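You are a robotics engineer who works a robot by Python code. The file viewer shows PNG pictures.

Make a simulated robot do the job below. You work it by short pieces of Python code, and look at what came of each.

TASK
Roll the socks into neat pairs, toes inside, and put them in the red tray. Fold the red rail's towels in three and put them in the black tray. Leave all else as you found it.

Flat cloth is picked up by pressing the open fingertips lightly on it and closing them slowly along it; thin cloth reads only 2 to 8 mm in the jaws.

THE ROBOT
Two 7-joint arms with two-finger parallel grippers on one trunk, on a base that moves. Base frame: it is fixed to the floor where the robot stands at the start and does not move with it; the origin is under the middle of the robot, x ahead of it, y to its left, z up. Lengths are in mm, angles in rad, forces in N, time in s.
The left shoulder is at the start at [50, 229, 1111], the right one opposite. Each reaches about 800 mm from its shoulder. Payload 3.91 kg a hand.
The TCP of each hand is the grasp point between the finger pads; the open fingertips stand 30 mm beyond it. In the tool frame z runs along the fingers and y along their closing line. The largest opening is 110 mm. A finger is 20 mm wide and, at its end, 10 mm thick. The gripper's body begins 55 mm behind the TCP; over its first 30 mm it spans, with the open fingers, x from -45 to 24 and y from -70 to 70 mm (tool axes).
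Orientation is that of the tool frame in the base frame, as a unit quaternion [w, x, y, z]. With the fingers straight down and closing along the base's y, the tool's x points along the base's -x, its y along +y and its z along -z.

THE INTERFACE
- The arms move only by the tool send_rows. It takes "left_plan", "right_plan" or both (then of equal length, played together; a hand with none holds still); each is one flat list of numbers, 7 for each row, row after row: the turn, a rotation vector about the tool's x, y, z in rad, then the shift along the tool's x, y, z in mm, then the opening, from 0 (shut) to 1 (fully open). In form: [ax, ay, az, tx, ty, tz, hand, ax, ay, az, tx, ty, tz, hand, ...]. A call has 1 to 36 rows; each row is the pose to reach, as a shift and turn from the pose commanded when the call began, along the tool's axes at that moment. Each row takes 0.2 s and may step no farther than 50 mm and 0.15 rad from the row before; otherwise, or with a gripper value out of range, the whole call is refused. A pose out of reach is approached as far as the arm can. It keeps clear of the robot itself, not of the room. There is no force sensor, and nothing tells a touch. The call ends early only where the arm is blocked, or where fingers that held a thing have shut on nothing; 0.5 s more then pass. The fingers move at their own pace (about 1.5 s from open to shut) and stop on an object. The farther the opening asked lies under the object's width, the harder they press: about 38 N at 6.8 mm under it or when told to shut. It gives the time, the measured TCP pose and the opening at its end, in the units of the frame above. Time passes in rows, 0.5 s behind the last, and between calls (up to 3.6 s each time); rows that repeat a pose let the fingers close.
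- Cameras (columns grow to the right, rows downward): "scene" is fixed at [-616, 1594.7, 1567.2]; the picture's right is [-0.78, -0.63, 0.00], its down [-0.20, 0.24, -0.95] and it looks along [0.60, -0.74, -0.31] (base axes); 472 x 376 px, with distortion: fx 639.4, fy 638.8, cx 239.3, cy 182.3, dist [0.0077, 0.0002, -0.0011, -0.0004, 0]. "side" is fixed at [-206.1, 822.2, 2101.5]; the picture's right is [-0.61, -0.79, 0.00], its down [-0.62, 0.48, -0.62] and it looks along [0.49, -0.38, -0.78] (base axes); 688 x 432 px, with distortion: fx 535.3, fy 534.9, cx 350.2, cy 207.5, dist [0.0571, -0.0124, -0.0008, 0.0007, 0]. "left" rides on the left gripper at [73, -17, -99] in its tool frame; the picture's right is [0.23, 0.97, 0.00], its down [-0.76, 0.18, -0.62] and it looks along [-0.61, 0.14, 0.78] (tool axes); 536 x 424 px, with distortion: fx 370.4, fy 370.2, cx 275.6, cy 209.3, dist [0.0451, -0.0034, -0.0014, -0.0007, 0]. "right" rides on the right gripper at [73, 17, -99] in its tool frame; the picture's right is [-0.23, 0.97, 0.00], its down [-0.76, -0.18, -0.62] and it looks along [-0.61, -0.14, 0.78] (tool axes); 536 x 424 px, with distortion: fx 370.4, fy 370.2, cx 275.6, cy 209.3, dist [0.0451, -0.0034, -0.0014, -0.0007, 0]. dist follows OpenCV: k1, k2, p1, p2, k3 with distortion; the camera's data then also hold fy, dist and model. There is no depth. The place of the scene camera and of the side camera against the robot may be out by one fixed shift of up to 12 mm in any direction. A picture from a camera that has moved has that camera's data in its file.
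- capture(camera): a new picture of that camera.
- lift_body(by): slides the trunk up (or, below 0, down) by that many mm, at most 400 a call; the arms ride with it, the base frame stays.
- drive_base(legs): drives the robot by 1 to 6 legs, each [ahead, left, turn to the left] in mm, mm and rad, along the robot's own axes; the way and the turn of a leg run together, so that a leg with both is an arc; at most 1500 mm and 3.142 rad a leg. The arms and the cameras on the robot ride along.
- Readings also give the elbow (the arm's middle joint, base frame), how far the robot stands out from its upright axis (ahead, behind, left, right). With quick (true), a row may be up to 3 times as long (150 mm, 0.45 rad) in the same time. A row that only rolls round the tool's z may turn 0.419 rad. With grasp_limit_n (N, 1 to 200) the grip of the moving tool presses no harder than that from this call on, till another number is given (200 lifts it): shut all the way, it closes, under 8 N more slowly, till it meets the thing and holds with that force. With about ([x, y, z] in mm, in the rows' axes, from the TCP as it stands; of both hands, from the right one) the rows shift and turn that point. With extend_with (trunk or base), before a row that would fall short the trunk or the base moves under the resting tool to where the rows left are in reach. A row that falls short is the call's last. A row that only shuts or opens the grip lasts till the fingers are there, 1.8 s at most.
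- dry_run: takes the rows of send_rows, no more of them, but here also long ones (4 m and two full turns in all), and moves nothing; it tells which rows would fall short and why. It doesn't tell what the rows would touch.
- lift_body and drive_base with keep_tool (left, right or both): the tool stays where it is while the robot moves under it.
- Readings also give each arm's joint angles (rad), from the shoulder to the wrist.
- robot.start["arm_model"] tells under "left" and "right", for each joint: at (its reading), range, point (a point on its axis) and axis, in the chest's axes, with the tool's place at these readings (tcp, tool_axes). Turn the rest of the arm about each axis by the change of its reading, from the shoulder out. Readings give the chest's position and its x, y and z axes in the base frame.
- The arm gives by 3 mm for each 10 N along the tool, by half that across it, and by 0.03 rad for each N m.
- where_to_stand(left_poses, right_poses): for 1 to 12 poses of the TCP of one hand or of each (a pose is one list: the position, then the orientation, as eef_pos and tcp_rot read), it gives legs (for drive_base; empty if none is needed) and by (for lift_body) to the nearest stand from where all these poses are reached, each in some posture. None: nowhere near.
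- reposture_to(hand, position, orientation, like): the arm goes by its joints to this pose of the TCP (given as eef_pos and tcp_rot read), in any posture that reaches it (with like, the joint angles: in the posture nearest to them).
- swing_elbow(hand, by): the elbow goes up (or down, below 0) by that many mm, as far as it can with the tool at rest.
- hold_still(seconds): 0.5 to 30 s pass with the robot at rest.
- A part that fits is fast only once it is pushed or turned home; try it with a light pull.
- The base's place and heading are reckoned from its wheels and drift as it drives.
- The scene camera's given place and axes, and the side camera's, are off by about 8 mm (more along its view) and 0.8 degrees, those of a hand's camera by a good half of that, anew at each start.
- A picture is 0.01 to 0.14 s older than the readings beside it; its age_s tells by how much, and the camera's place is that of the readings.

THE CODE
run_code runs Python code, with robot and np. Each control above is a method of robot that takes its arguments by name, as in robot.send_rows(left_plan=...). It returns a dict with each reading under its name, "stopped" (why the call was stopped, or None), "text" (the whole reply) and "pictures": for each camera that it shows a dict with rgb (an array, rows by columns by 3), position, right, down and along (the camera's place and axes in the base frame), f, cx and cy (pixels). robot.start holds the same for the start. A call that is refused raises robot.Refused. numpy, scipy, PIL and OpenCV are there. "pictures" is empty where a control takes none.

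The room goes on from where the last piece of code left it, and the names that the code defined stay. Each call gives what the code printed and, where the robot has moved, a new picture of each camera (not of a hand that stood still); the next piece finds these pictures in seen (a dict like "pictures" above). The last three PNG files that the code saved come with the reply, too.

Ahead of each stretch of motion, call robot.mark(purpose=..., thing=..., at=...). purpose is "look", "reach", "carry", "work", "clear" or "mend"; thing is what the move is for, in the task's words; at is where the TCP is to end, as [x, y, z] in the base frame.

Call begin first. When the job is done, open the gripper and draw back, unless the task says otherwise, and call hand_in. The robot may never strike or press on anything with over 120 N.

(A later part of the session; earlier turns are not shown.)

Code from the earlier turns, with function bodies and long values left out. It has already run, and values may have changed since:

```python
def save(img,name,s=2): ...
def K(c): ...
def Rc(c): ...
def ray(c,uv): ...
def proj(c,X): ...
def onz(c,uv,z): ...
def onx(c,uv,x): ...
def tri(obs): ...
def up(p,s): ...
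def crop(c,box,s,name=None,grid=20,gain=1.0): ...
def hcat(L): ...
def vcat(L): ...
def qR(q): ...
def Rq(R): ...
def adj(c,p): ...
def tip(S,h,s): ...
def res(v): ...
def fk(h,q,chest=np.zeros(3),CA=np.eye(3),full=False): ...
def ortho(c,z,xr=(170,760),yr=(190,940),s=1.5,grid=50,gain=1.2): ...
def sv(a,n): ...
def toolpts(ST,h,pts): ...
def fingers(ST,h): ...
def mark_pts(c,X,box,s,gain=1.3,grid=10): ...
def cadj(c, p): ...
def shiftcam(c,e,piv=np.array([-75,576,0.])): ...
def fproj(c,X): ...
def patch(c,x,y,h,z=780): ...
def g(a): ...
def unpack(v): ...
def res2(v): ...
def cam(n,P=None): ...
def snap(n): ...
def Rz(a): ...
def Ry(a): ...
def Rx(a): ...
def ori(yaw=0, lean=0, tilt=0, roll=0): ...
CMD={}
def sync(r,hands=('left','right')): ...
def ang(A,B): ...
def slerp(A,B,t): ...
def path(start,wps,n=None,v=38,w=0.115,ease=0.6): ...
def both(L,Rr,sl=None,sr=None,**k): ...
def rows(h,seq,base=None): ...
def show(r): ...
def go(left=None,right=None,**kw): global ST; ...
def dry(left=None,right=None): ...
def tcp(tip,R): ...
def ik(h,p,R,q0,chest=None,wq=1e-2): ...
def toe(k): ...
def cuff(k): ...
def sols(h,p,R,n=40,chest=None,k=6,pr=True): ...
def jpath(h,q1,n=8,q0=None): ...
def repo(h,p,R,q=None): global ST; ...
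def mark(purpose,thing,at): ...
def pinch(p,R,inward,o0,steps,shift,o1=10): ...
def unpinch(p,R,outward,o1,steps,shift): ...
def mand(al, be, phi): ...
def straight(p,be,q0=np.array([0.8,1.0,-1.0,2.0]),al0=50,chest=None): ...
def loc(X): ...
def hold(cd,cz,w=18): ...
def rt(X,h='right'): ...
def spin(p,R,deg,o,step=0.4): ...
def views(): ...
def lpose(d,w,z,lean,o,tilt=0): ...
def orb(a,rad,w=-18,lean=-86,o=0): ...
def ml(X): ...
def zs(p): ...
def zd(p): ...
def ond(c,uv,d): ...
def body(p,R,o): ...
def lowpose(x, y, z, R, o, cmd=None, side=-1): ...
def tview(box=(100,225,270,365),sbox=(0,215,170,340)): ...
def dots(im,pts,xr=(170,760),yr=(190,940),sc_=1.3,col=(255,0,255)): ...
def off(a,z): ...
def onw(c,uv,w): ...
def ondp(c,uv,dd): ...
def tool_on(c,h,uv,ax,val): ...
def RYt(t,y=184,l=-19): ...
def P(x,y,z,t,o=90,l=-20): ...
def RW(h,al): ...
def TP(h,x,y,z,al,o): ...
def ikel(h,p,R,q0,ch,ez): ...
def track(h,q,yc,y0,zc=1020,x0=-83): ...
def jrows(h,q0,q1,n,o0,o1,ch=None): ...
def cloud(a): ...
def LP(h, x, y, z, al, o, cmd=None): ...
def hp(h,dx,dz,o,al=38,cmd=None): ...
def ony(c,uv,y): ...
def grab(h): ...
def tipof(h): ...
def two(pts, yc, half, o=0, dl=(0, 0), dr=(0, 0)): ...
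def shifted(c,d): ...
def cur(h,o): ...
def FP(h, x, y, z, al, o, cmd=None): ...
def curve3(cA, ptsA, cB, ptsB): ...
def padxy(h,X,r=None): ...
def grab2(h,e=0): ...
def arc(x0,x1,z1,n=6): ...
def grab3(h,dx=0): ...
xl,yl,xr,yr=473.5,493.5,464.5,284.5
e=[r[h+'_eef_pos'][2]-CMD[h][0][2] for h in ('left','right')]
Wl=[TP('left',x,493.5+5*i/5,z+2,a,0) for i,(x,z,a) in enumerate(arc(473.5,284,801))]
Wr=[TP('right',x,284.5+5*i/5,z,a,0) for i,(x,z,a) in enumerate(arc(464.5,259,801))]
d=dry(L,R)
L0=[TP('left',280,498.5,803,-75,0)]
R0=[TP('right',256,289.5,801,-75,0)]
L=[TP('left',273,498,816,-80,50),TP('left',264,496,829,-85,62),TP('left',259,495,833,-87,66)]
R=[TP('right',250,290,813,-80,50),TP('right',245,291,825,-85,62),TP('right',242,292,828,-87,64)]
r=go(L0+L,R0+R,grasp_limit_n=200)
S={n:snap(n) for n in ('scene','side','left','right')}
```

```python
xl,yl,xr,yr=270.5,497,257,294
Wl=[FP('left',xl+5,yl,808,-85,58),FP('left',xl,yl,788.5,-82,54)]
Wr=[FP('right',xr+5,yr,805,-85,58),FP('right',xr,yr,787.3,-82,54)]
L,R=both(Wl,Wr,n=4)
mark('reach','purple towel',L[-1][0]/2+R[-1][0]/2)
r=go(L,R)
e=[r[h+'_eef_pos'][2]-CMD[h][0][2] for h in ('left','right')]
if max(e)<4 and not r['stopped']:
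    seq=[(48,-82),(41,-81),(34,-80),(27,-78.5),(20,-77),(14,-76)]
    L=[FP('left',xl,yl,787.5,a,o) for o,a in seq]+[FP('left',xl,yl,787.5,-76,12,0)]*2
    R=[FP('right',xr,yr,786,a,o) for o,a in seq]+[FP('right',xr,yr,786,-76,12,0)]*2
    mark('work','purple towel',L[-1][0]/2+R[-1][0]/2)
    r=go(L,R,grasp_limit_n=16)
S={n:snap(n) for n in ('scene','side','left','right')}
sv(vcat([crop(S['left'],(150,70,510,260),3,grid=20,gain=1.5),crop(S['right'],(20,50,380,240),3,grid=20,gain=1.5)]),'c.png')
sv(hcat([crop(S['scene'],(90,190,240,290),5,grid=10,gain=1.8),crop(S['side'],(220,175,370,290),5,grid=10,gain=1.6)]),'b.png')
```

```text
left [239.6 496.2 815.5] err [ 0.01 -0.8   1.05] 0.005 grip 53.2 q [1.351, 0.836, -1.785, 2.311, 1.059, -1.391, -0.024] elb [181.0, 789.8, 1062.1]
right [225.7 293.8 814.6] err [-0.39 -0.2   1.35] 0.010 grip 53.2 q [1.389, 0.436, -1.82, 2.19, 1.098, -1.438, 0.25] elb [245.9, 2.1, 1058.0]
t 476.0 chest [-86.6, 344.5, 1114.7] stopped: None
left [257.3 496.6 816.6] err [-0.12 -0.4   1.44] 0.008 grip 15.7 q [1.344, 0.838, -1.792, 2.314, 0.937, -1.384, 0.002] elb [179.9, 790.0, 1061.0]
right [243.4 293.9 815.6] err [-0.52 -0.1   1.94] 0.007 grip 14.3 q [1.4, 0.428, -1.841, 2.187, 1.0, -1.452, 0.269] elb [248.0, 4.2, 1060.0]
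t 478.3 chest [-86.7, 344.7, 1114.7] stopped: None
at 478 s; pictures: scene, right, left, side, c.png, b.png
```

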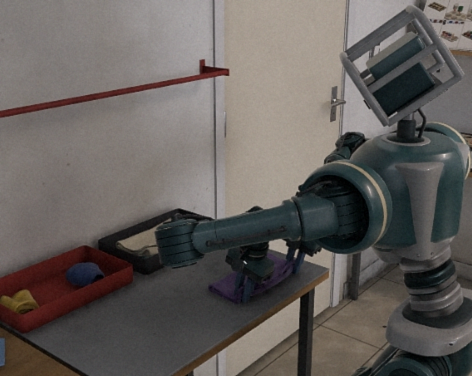

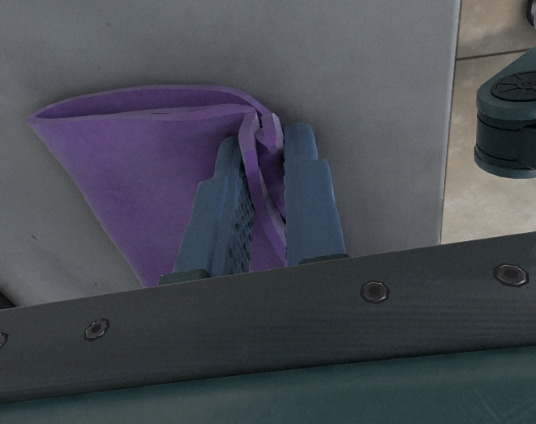

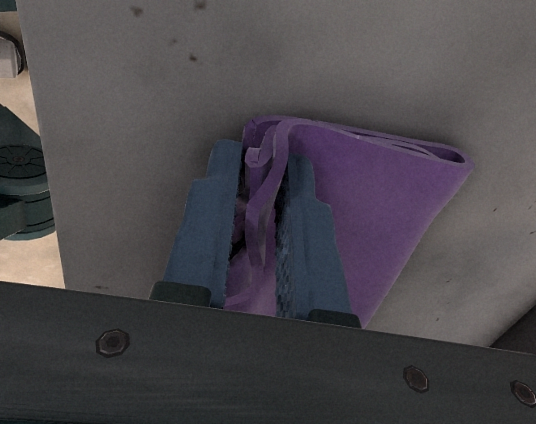

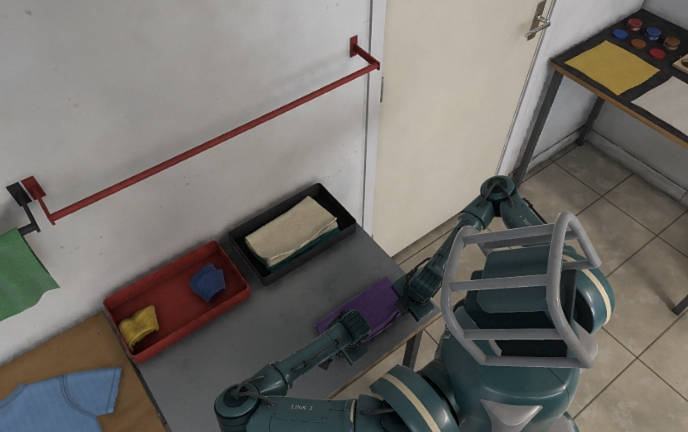

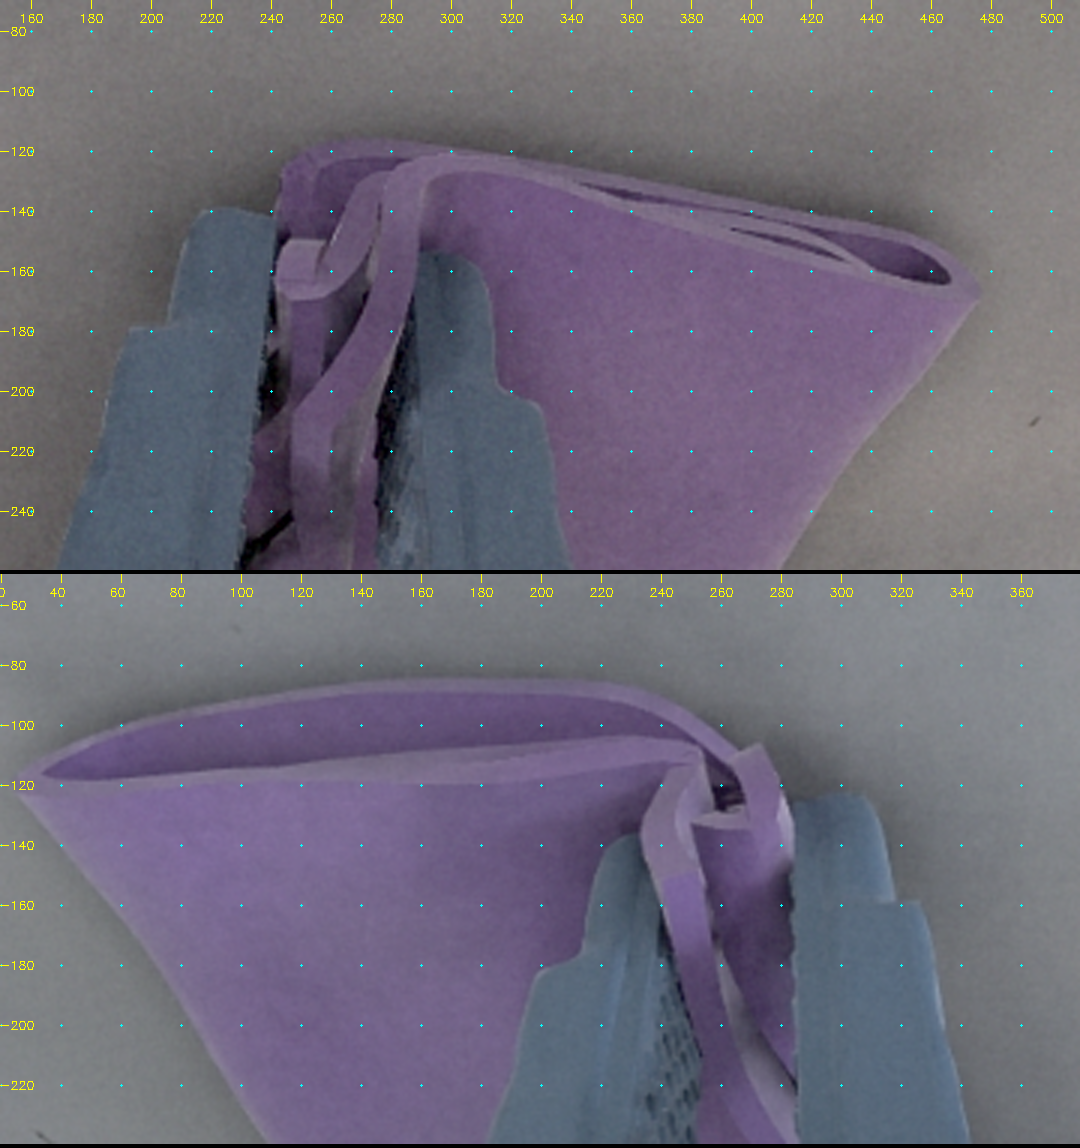

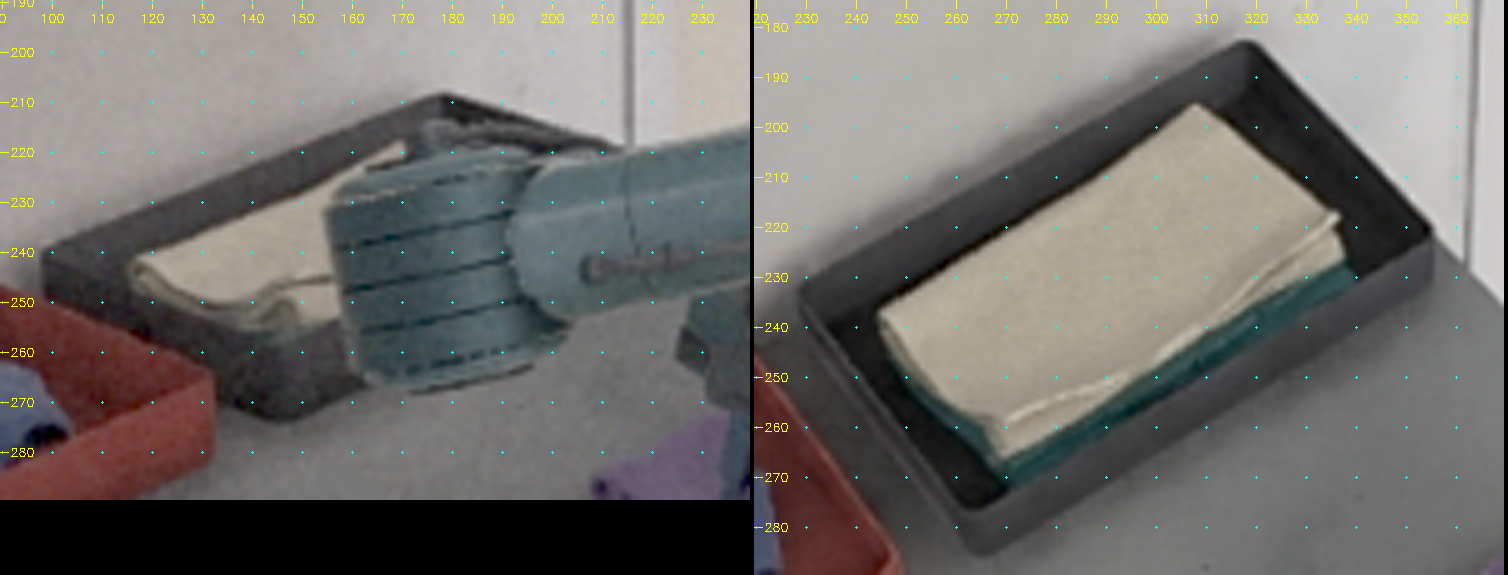

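```python
for n,a,b in [('far left',(117,242),(245,237)),('far right',(170,218.5),(307.5,195.5)),('hem left',(144,246.5),(269.5,258))]:
    print(n,tri([(S['scene'],a),(S['side'],b)]))
sv(ortho(S['side'],815,(520,760),(220,580),2.5,grid=20,gain=1.4),'a.png')
```

```text
far left (array([696.03, 523.16, 812.45]), [array([-0.2, -0.1]), array([0.2, 0.1])])
far right (array([724.86, 283.27, 801.55]), [array([-0.2, -0.1]), array([0.2, 0.1])])
hem left (array([588.73, 511.04, 824.44]), [array([1.9, 0.5]), array([-1.8, -0.6])])
at 478 s; pictures: a.png
```

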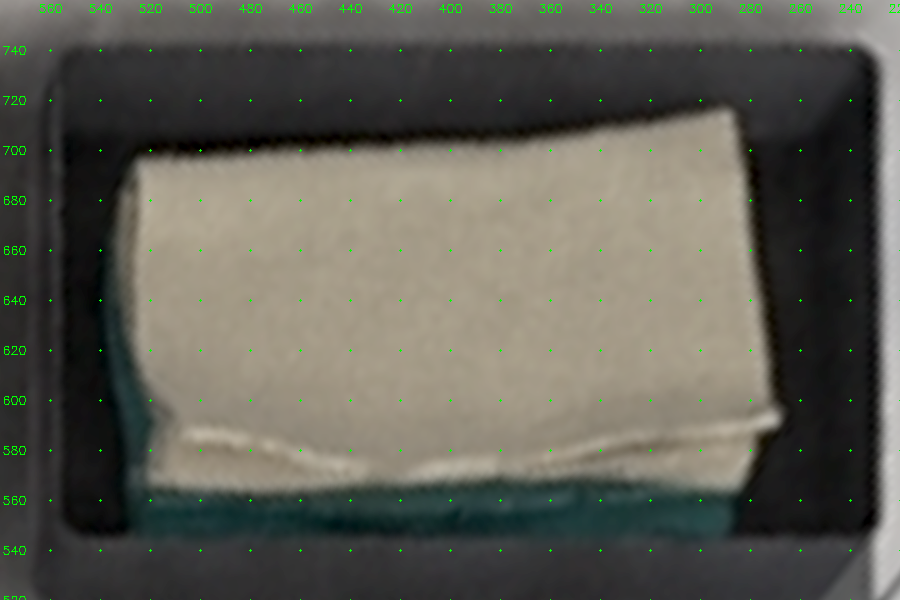

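```python
pts=[(263,830,-74),(290,892,-68),(368,945,-58),(478,968,-49),(570,970,-44),(630,956,-42),(668,941,-41),(686,932,-40)]
sh=[0.05,0.2,0.5,0.85,1,1,1,1]
Wl=[TP('left',x+6.5-4*s,497+4*s,z+1.5,a,0) for s,(x,z,a) in zip(sh,pts)]
Wr=[TP('right',x-6.5+4*s,294+4*s,z,a,0) for s,(x,z,a) in zip(sh,pts)]
L,R=both(Wl,Wr,v=31); print(len(L)); d=dry(L,R)
if 'every row' in d['text']:
    mark('carry','purple towel',L[-1][0]/2+R[-1][0]/2)
    r=go(L,R)
    S={n:snap(n) for n in ('scene','side','left','right')}
    sv(hcat([crop(S['scene'],(90,180,220,280),6,grid=10,gain=1.7),crop(S['side'],(225,165,345,265),6,grid=10,gain=1.5)]),'b.png')
```

```text
19
every row is in reach
left [665.4 501.  952.1] err [-0.12  0.   -0.68] 0.005 grip 8.0 q [1.508, 0.333, -1.59, 0.935, 0.923, -0.838, -0.705] elb [263.0, 654.9, 1096.0]
right [660.2 298.1 950.9] err [-0.32  0.1  -0.38] 0.002 grip 7.7 q [1.539, 0.044, -1.688, 0.747, 0.93, -0.866, -0.571] elb [273.0, 120.9, 1103.1]
t 483.6 chest [-86.3, 344.6, 1114.9] stopped: None
at 484 s; pictures: scene, right, left, side, b.png
```

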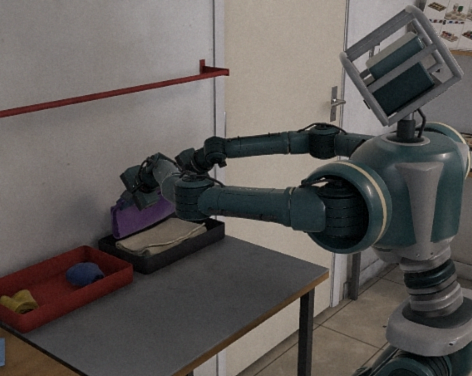

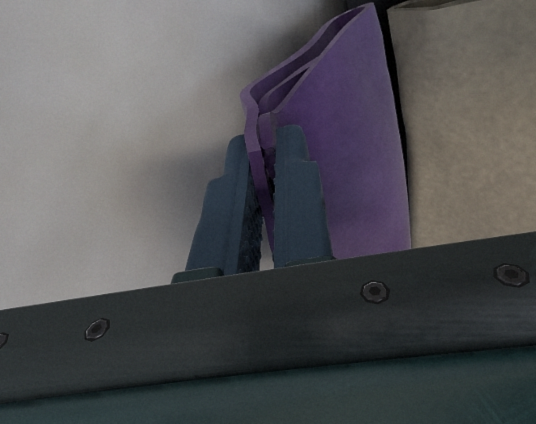

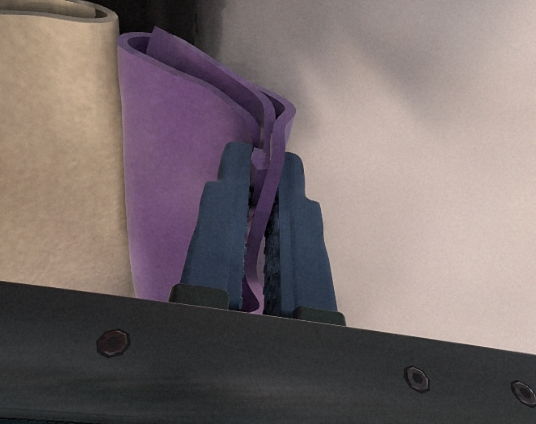

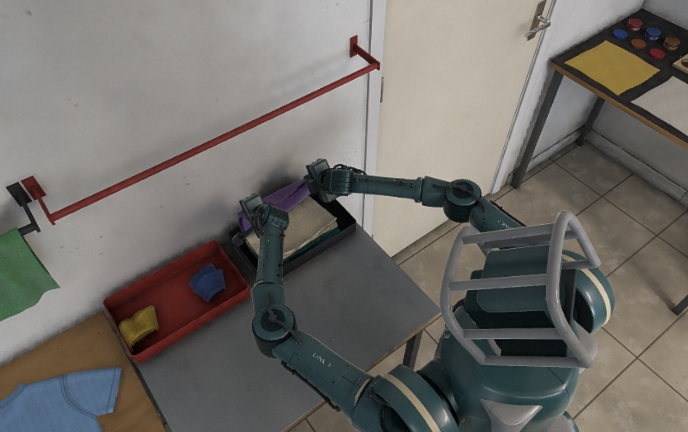

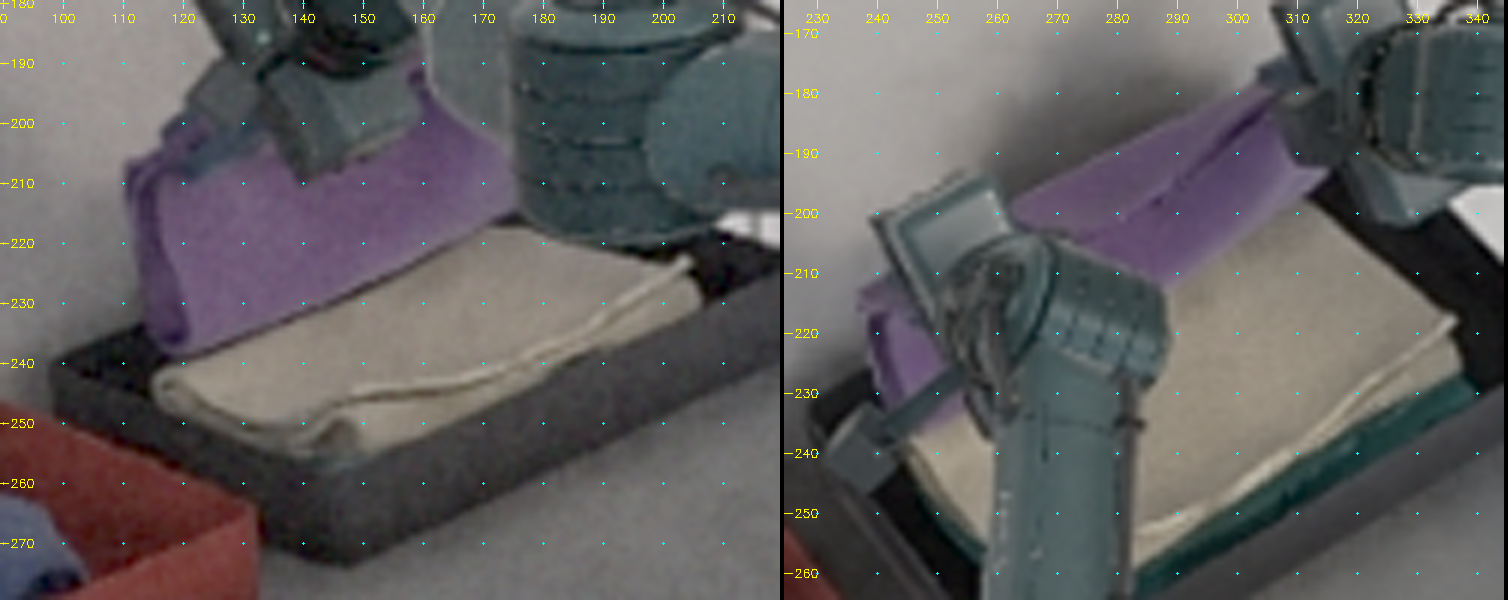

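```python
pts=[(677,913,-43),(652,883,-52),(622,857,-62),(603,841,-68)]
Wl=[TP('left',x+1,501,z+2,a,0) for x,z,a in pts]
Wr=[TP('right',x-1,298,z-1,a,0) for x,z,a in pts]
L,R=both(Wl,Wr,v=22); print(len(L))
mark('carry','purple towel',L[-1][0]/2+R[-1][0]/2)
r=go(L,R)
S={n:snap(n) for n in ('scene','side','left','right')}
sv(hcat([crop(S['scene'],(90,190,240,290),5,grid=0,gain=1.8),crop(S['side'],(220,175,370,290),5,grid=0,gain=1.6)]),'b.png')
sv(ortho(S['side'],826,(520,760),(220,580),2.5,grid=20,gain=1.4),'a.png')
```

```text
6
left [592.4 500.5 870.8] err [-0.36 -0.5  -0.02] 0.005 grip 7.7 q [1.45, 0.321, -1.573, 0.913, 1.271, -1.155, -0.908] elb [263.1, 652.0, 1078.0]
right [590.  298.6 868.4] err [-0.76  0.6   0.58] 0.002 grip 7.7 q [1.443, 0.01, -1.564, 0.667, 1.239, -1.178, -0.852] elb [270.9, 132.3, 1075.2]
t 485.5 chest [-86.6, 344.6, 1114.2] stopped: None
at 486 s; pictures: scene, right, left, side, b.png, a.png
```

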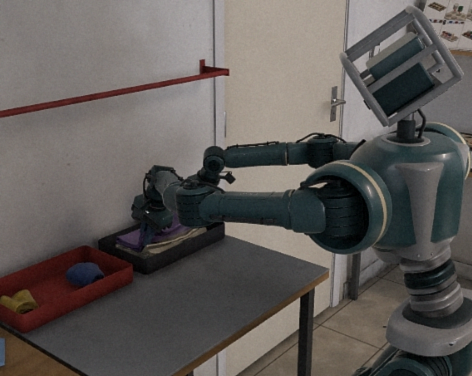

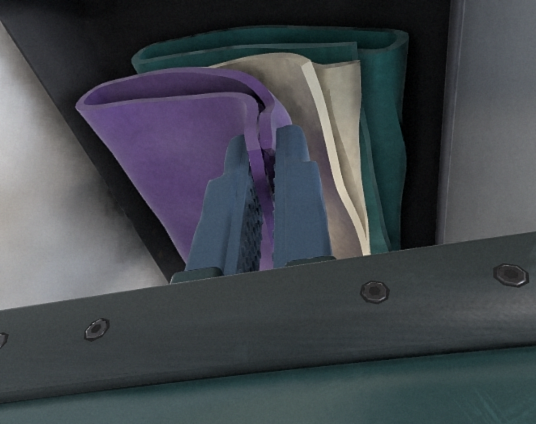

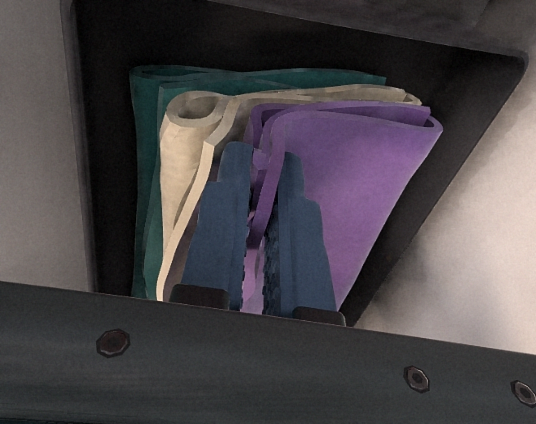

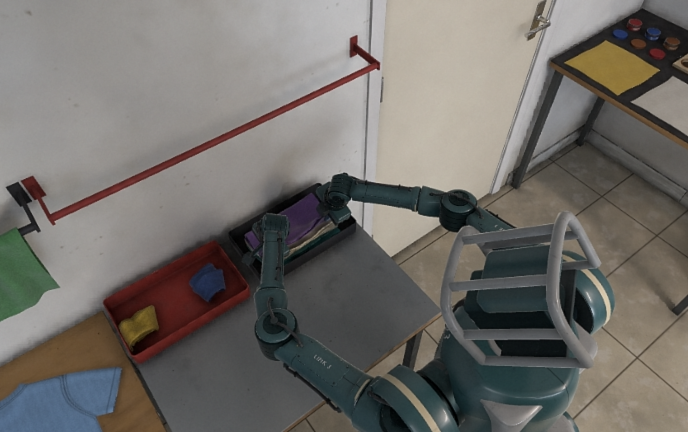

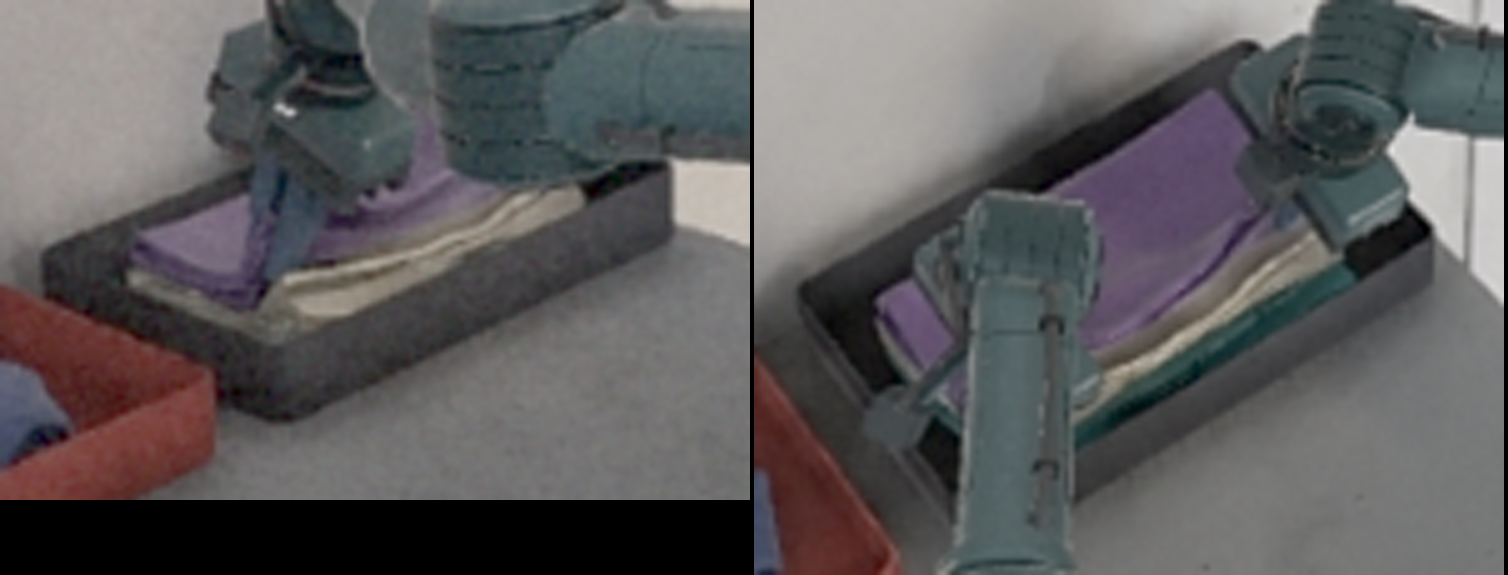

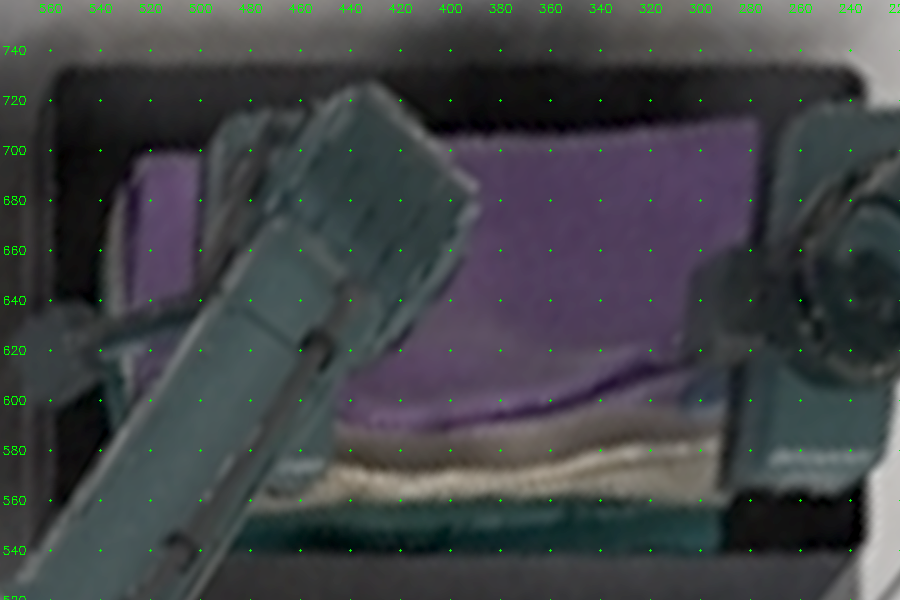

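```python
L0=[TP('left',600,501,846,-68,22),TP('left',598,501,850,-68,34)]
R0=[TP('right',598,298,843,-68,22),TP('right',596,298,847,-68,34)]
Wl=[TP('left',584,501,873,-66,44),TP('left',555,505,908,-60,60),TP('left',460,520,965,-50,100)]
Wr=[TP('right',582,298,870,-66,44),TP('right',553,292,906,-60,60),TP('right',460,250,965,-50,100)]
L,R=both(Wl,Wr,sl=L0[-1],sr=R0[-1],v=26); print(len(L))
mark('clear','purple towel',L[-1][0]/2+R[-1][0]/2)
r=go(L0+L,R0+R,grasp_limit_n=200)
S={n:snap(n) for n in ('scene','side','left','right')}
sv(hcat([crop(S['scene'],(90,190,240,290),5,grid=0,gain=1.8),crop(S['side'],(220,175,370,290),5,grid=0,gain=1.6)]),'b.png')
sv(ortho(S['side'],826,(520,760),(220,580),2.5,grid=20,gain=1.4),'a.png')
```

```text
9
left [440.8 520.2 987.6] err [ 0.08  0.2  -0.38] 0.005 grip 100.1 q [1.627, 0.841, -1.576, 2.021, 0.96, -1.333, -0.311] elb [186.0, 791.0, 1127.0]
right [439.8 249.6 988. ] err [-0.92 -0.4   0.02] 0.003 grip 100.4 q [1.686, 0.579, -1.644, 1.934, 0.967, -1.395, -0.145] elb [230.9, -37.8, 1143.9]
t 488.3 chest [-86.5, 344.5, 1114.6] stopped: None
at 488 s; pictures: scene, right, left, side, b.png, a.png
```

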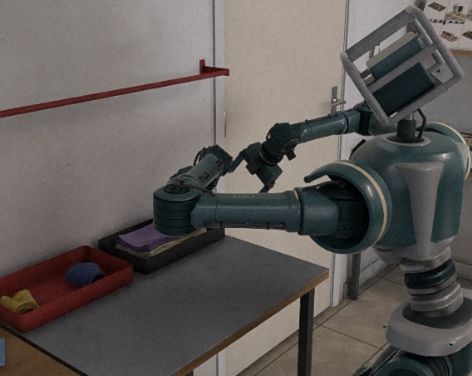

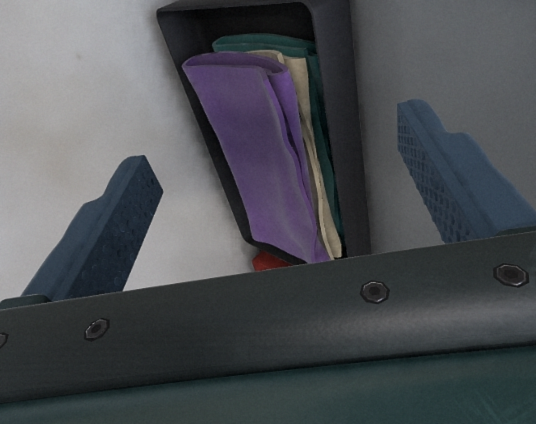

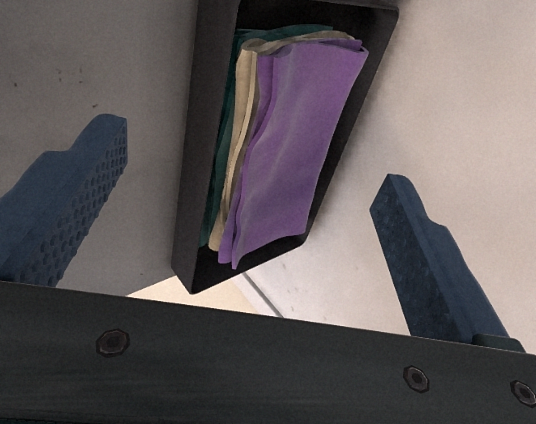

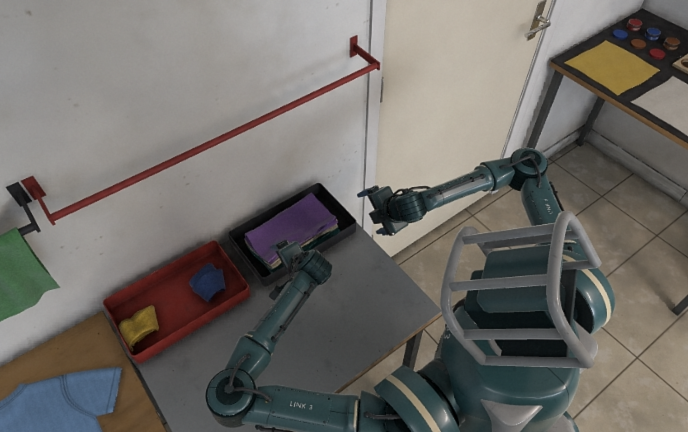

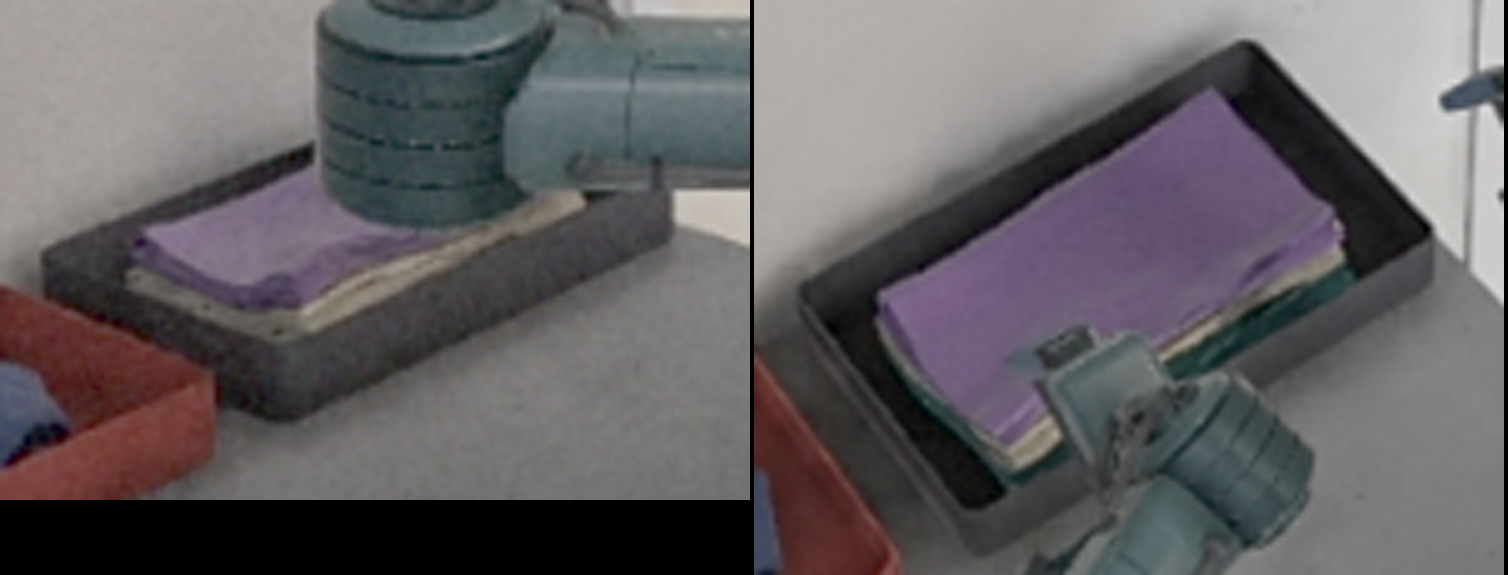

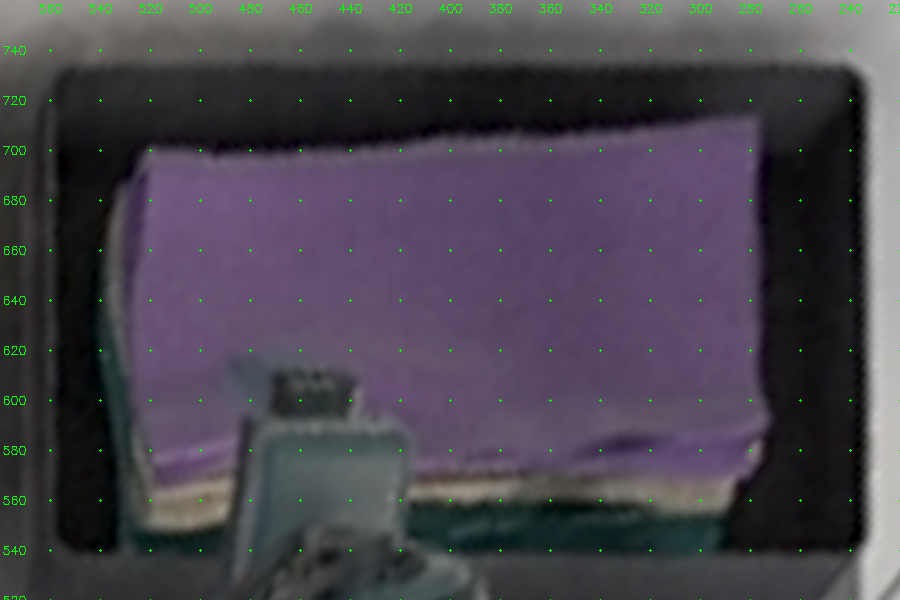

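```python
S={n:snap(n) for n in ('scene','side','left','right')}
P0=robot.start['pictures']
sv(vcat([hcat([P0['side']['rgb'],S['side']['rgb']]),hcat([P0['scene']['rgb'],S['scene']['rgb']])]),'a.png')
sv(hcat([crop(S['side'],(95,230,260,370),5,grid=0,gain=1.6),crop(S['scene'],(0,235,140,340),5,grid=0,gain=1.8)]),'b.png')
sv(hcat([crop(S['left'],(165,0,405,300),3,grid=0,gain=1.5),crop(S['right'],(150,0,390,300),3,grid=0,gain=1.5)]),'c.png')
```

```text
at 488 s; pictures: a.png, b.png, c.png
```

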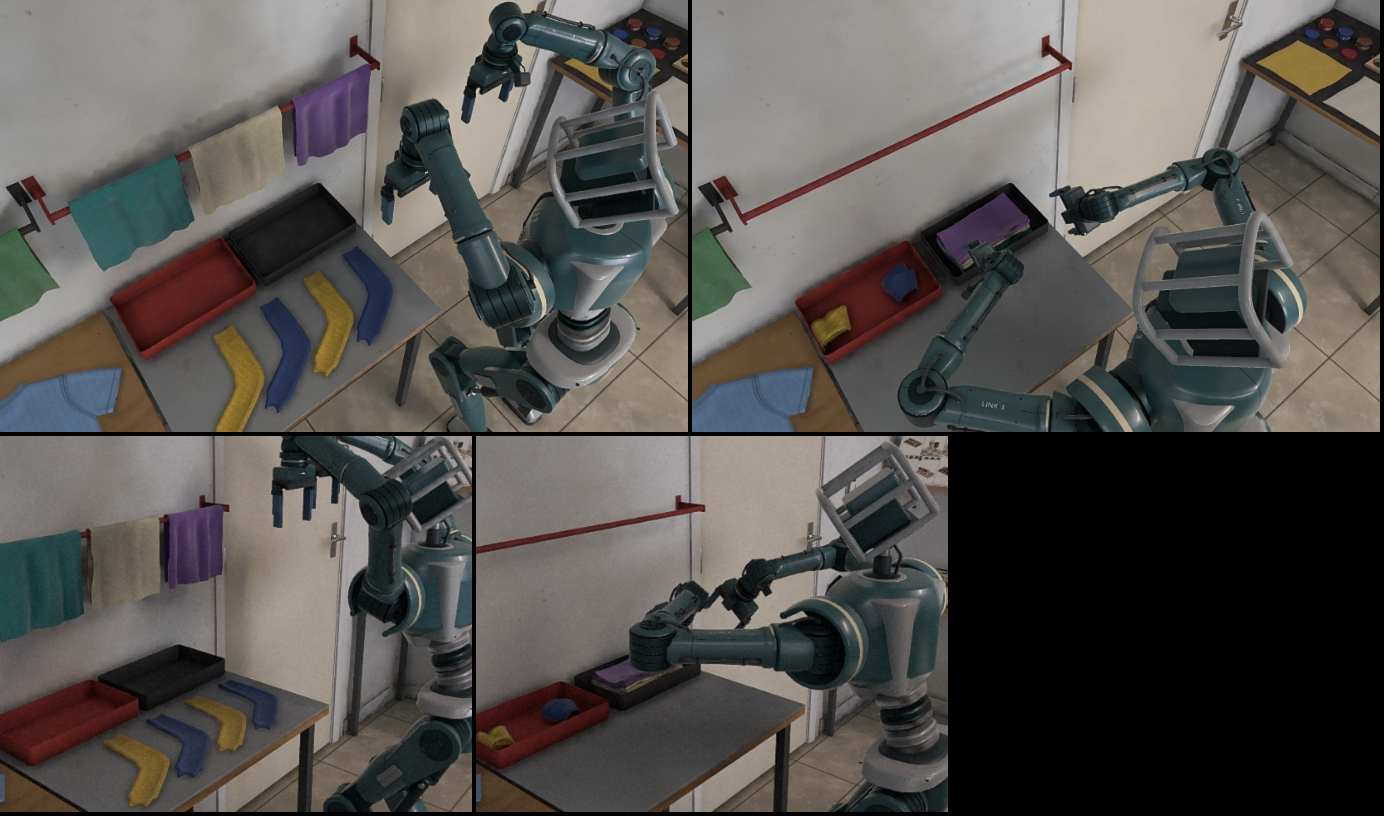

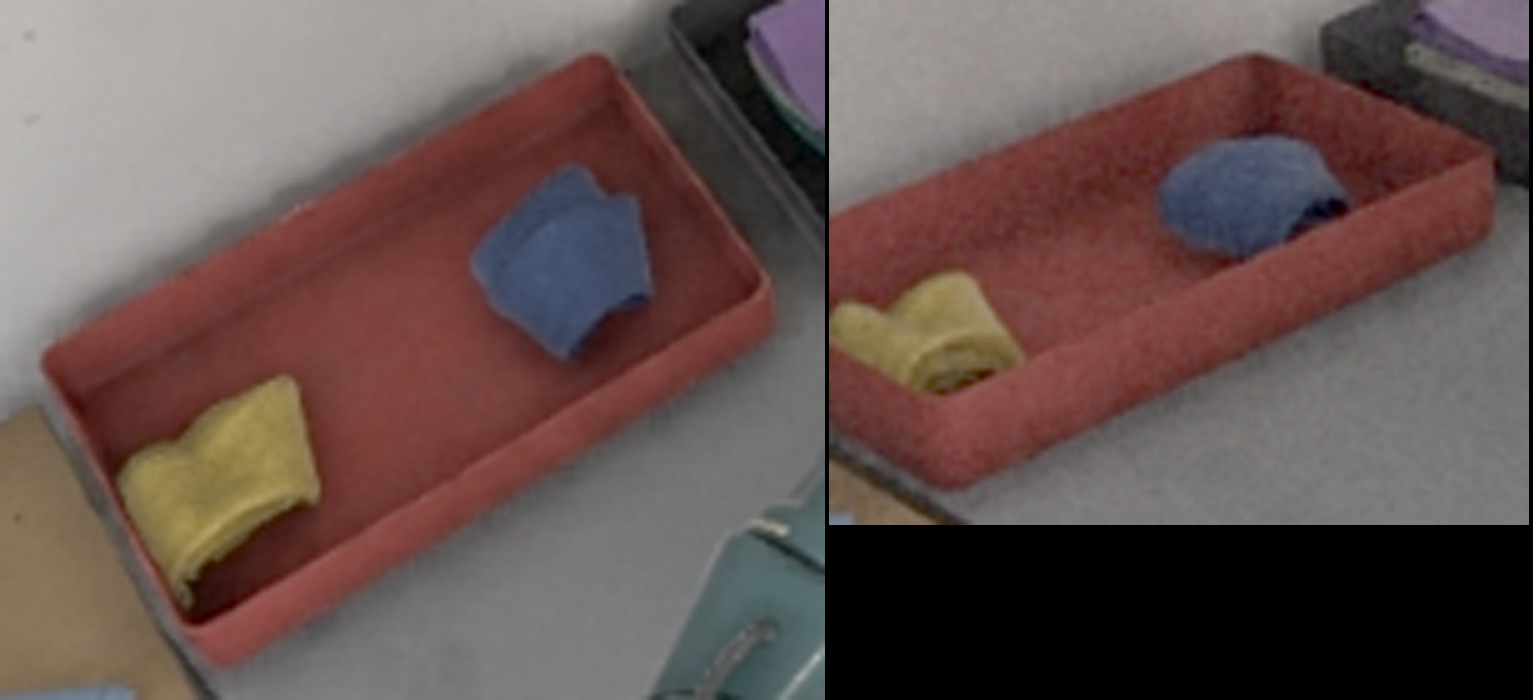

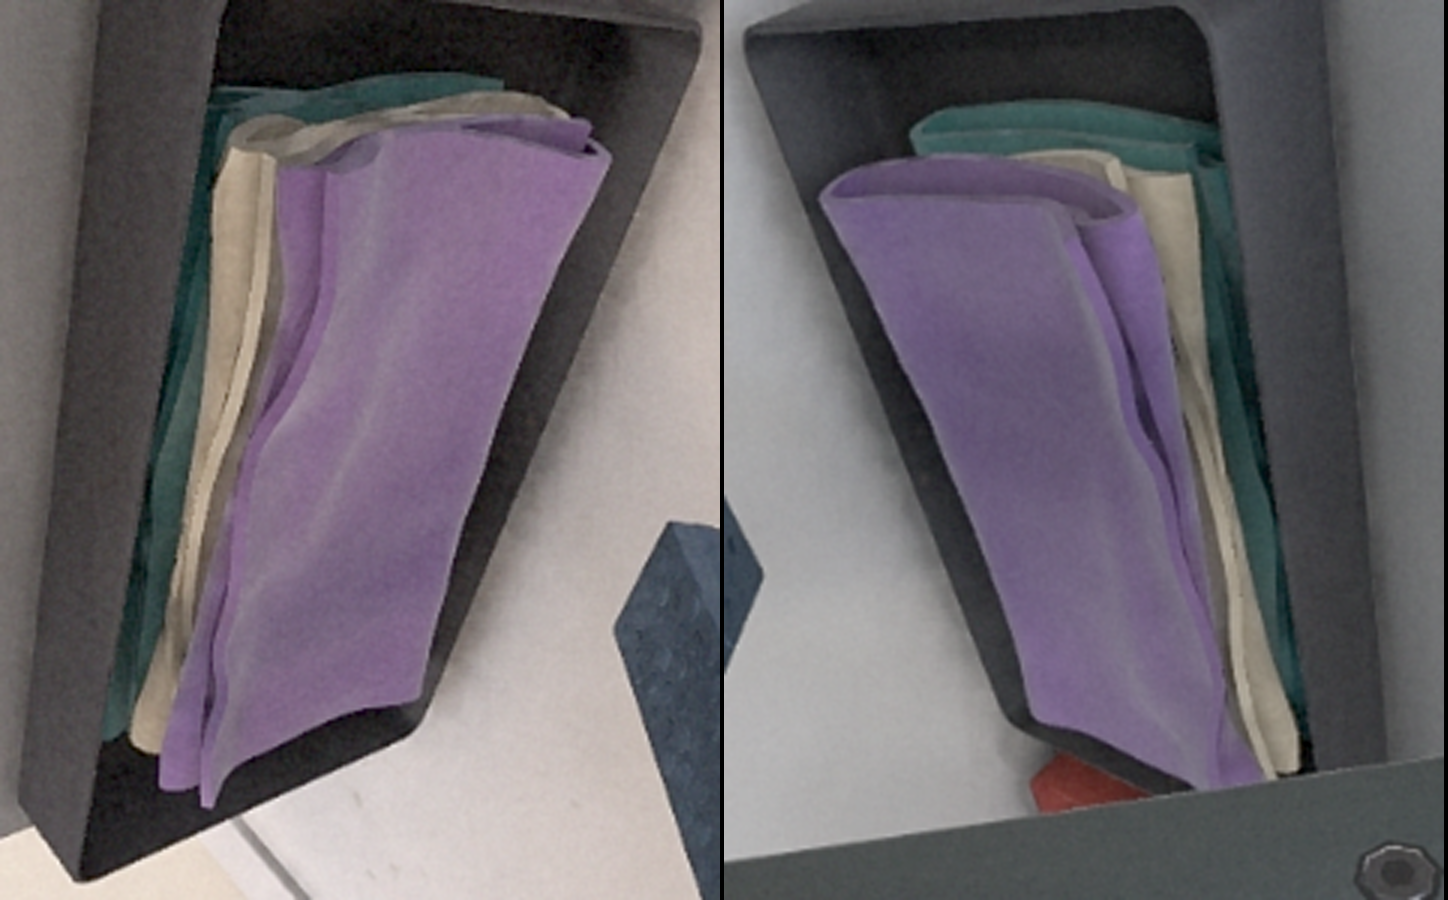

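Request:
hand_in()

```text
Handed in.
```

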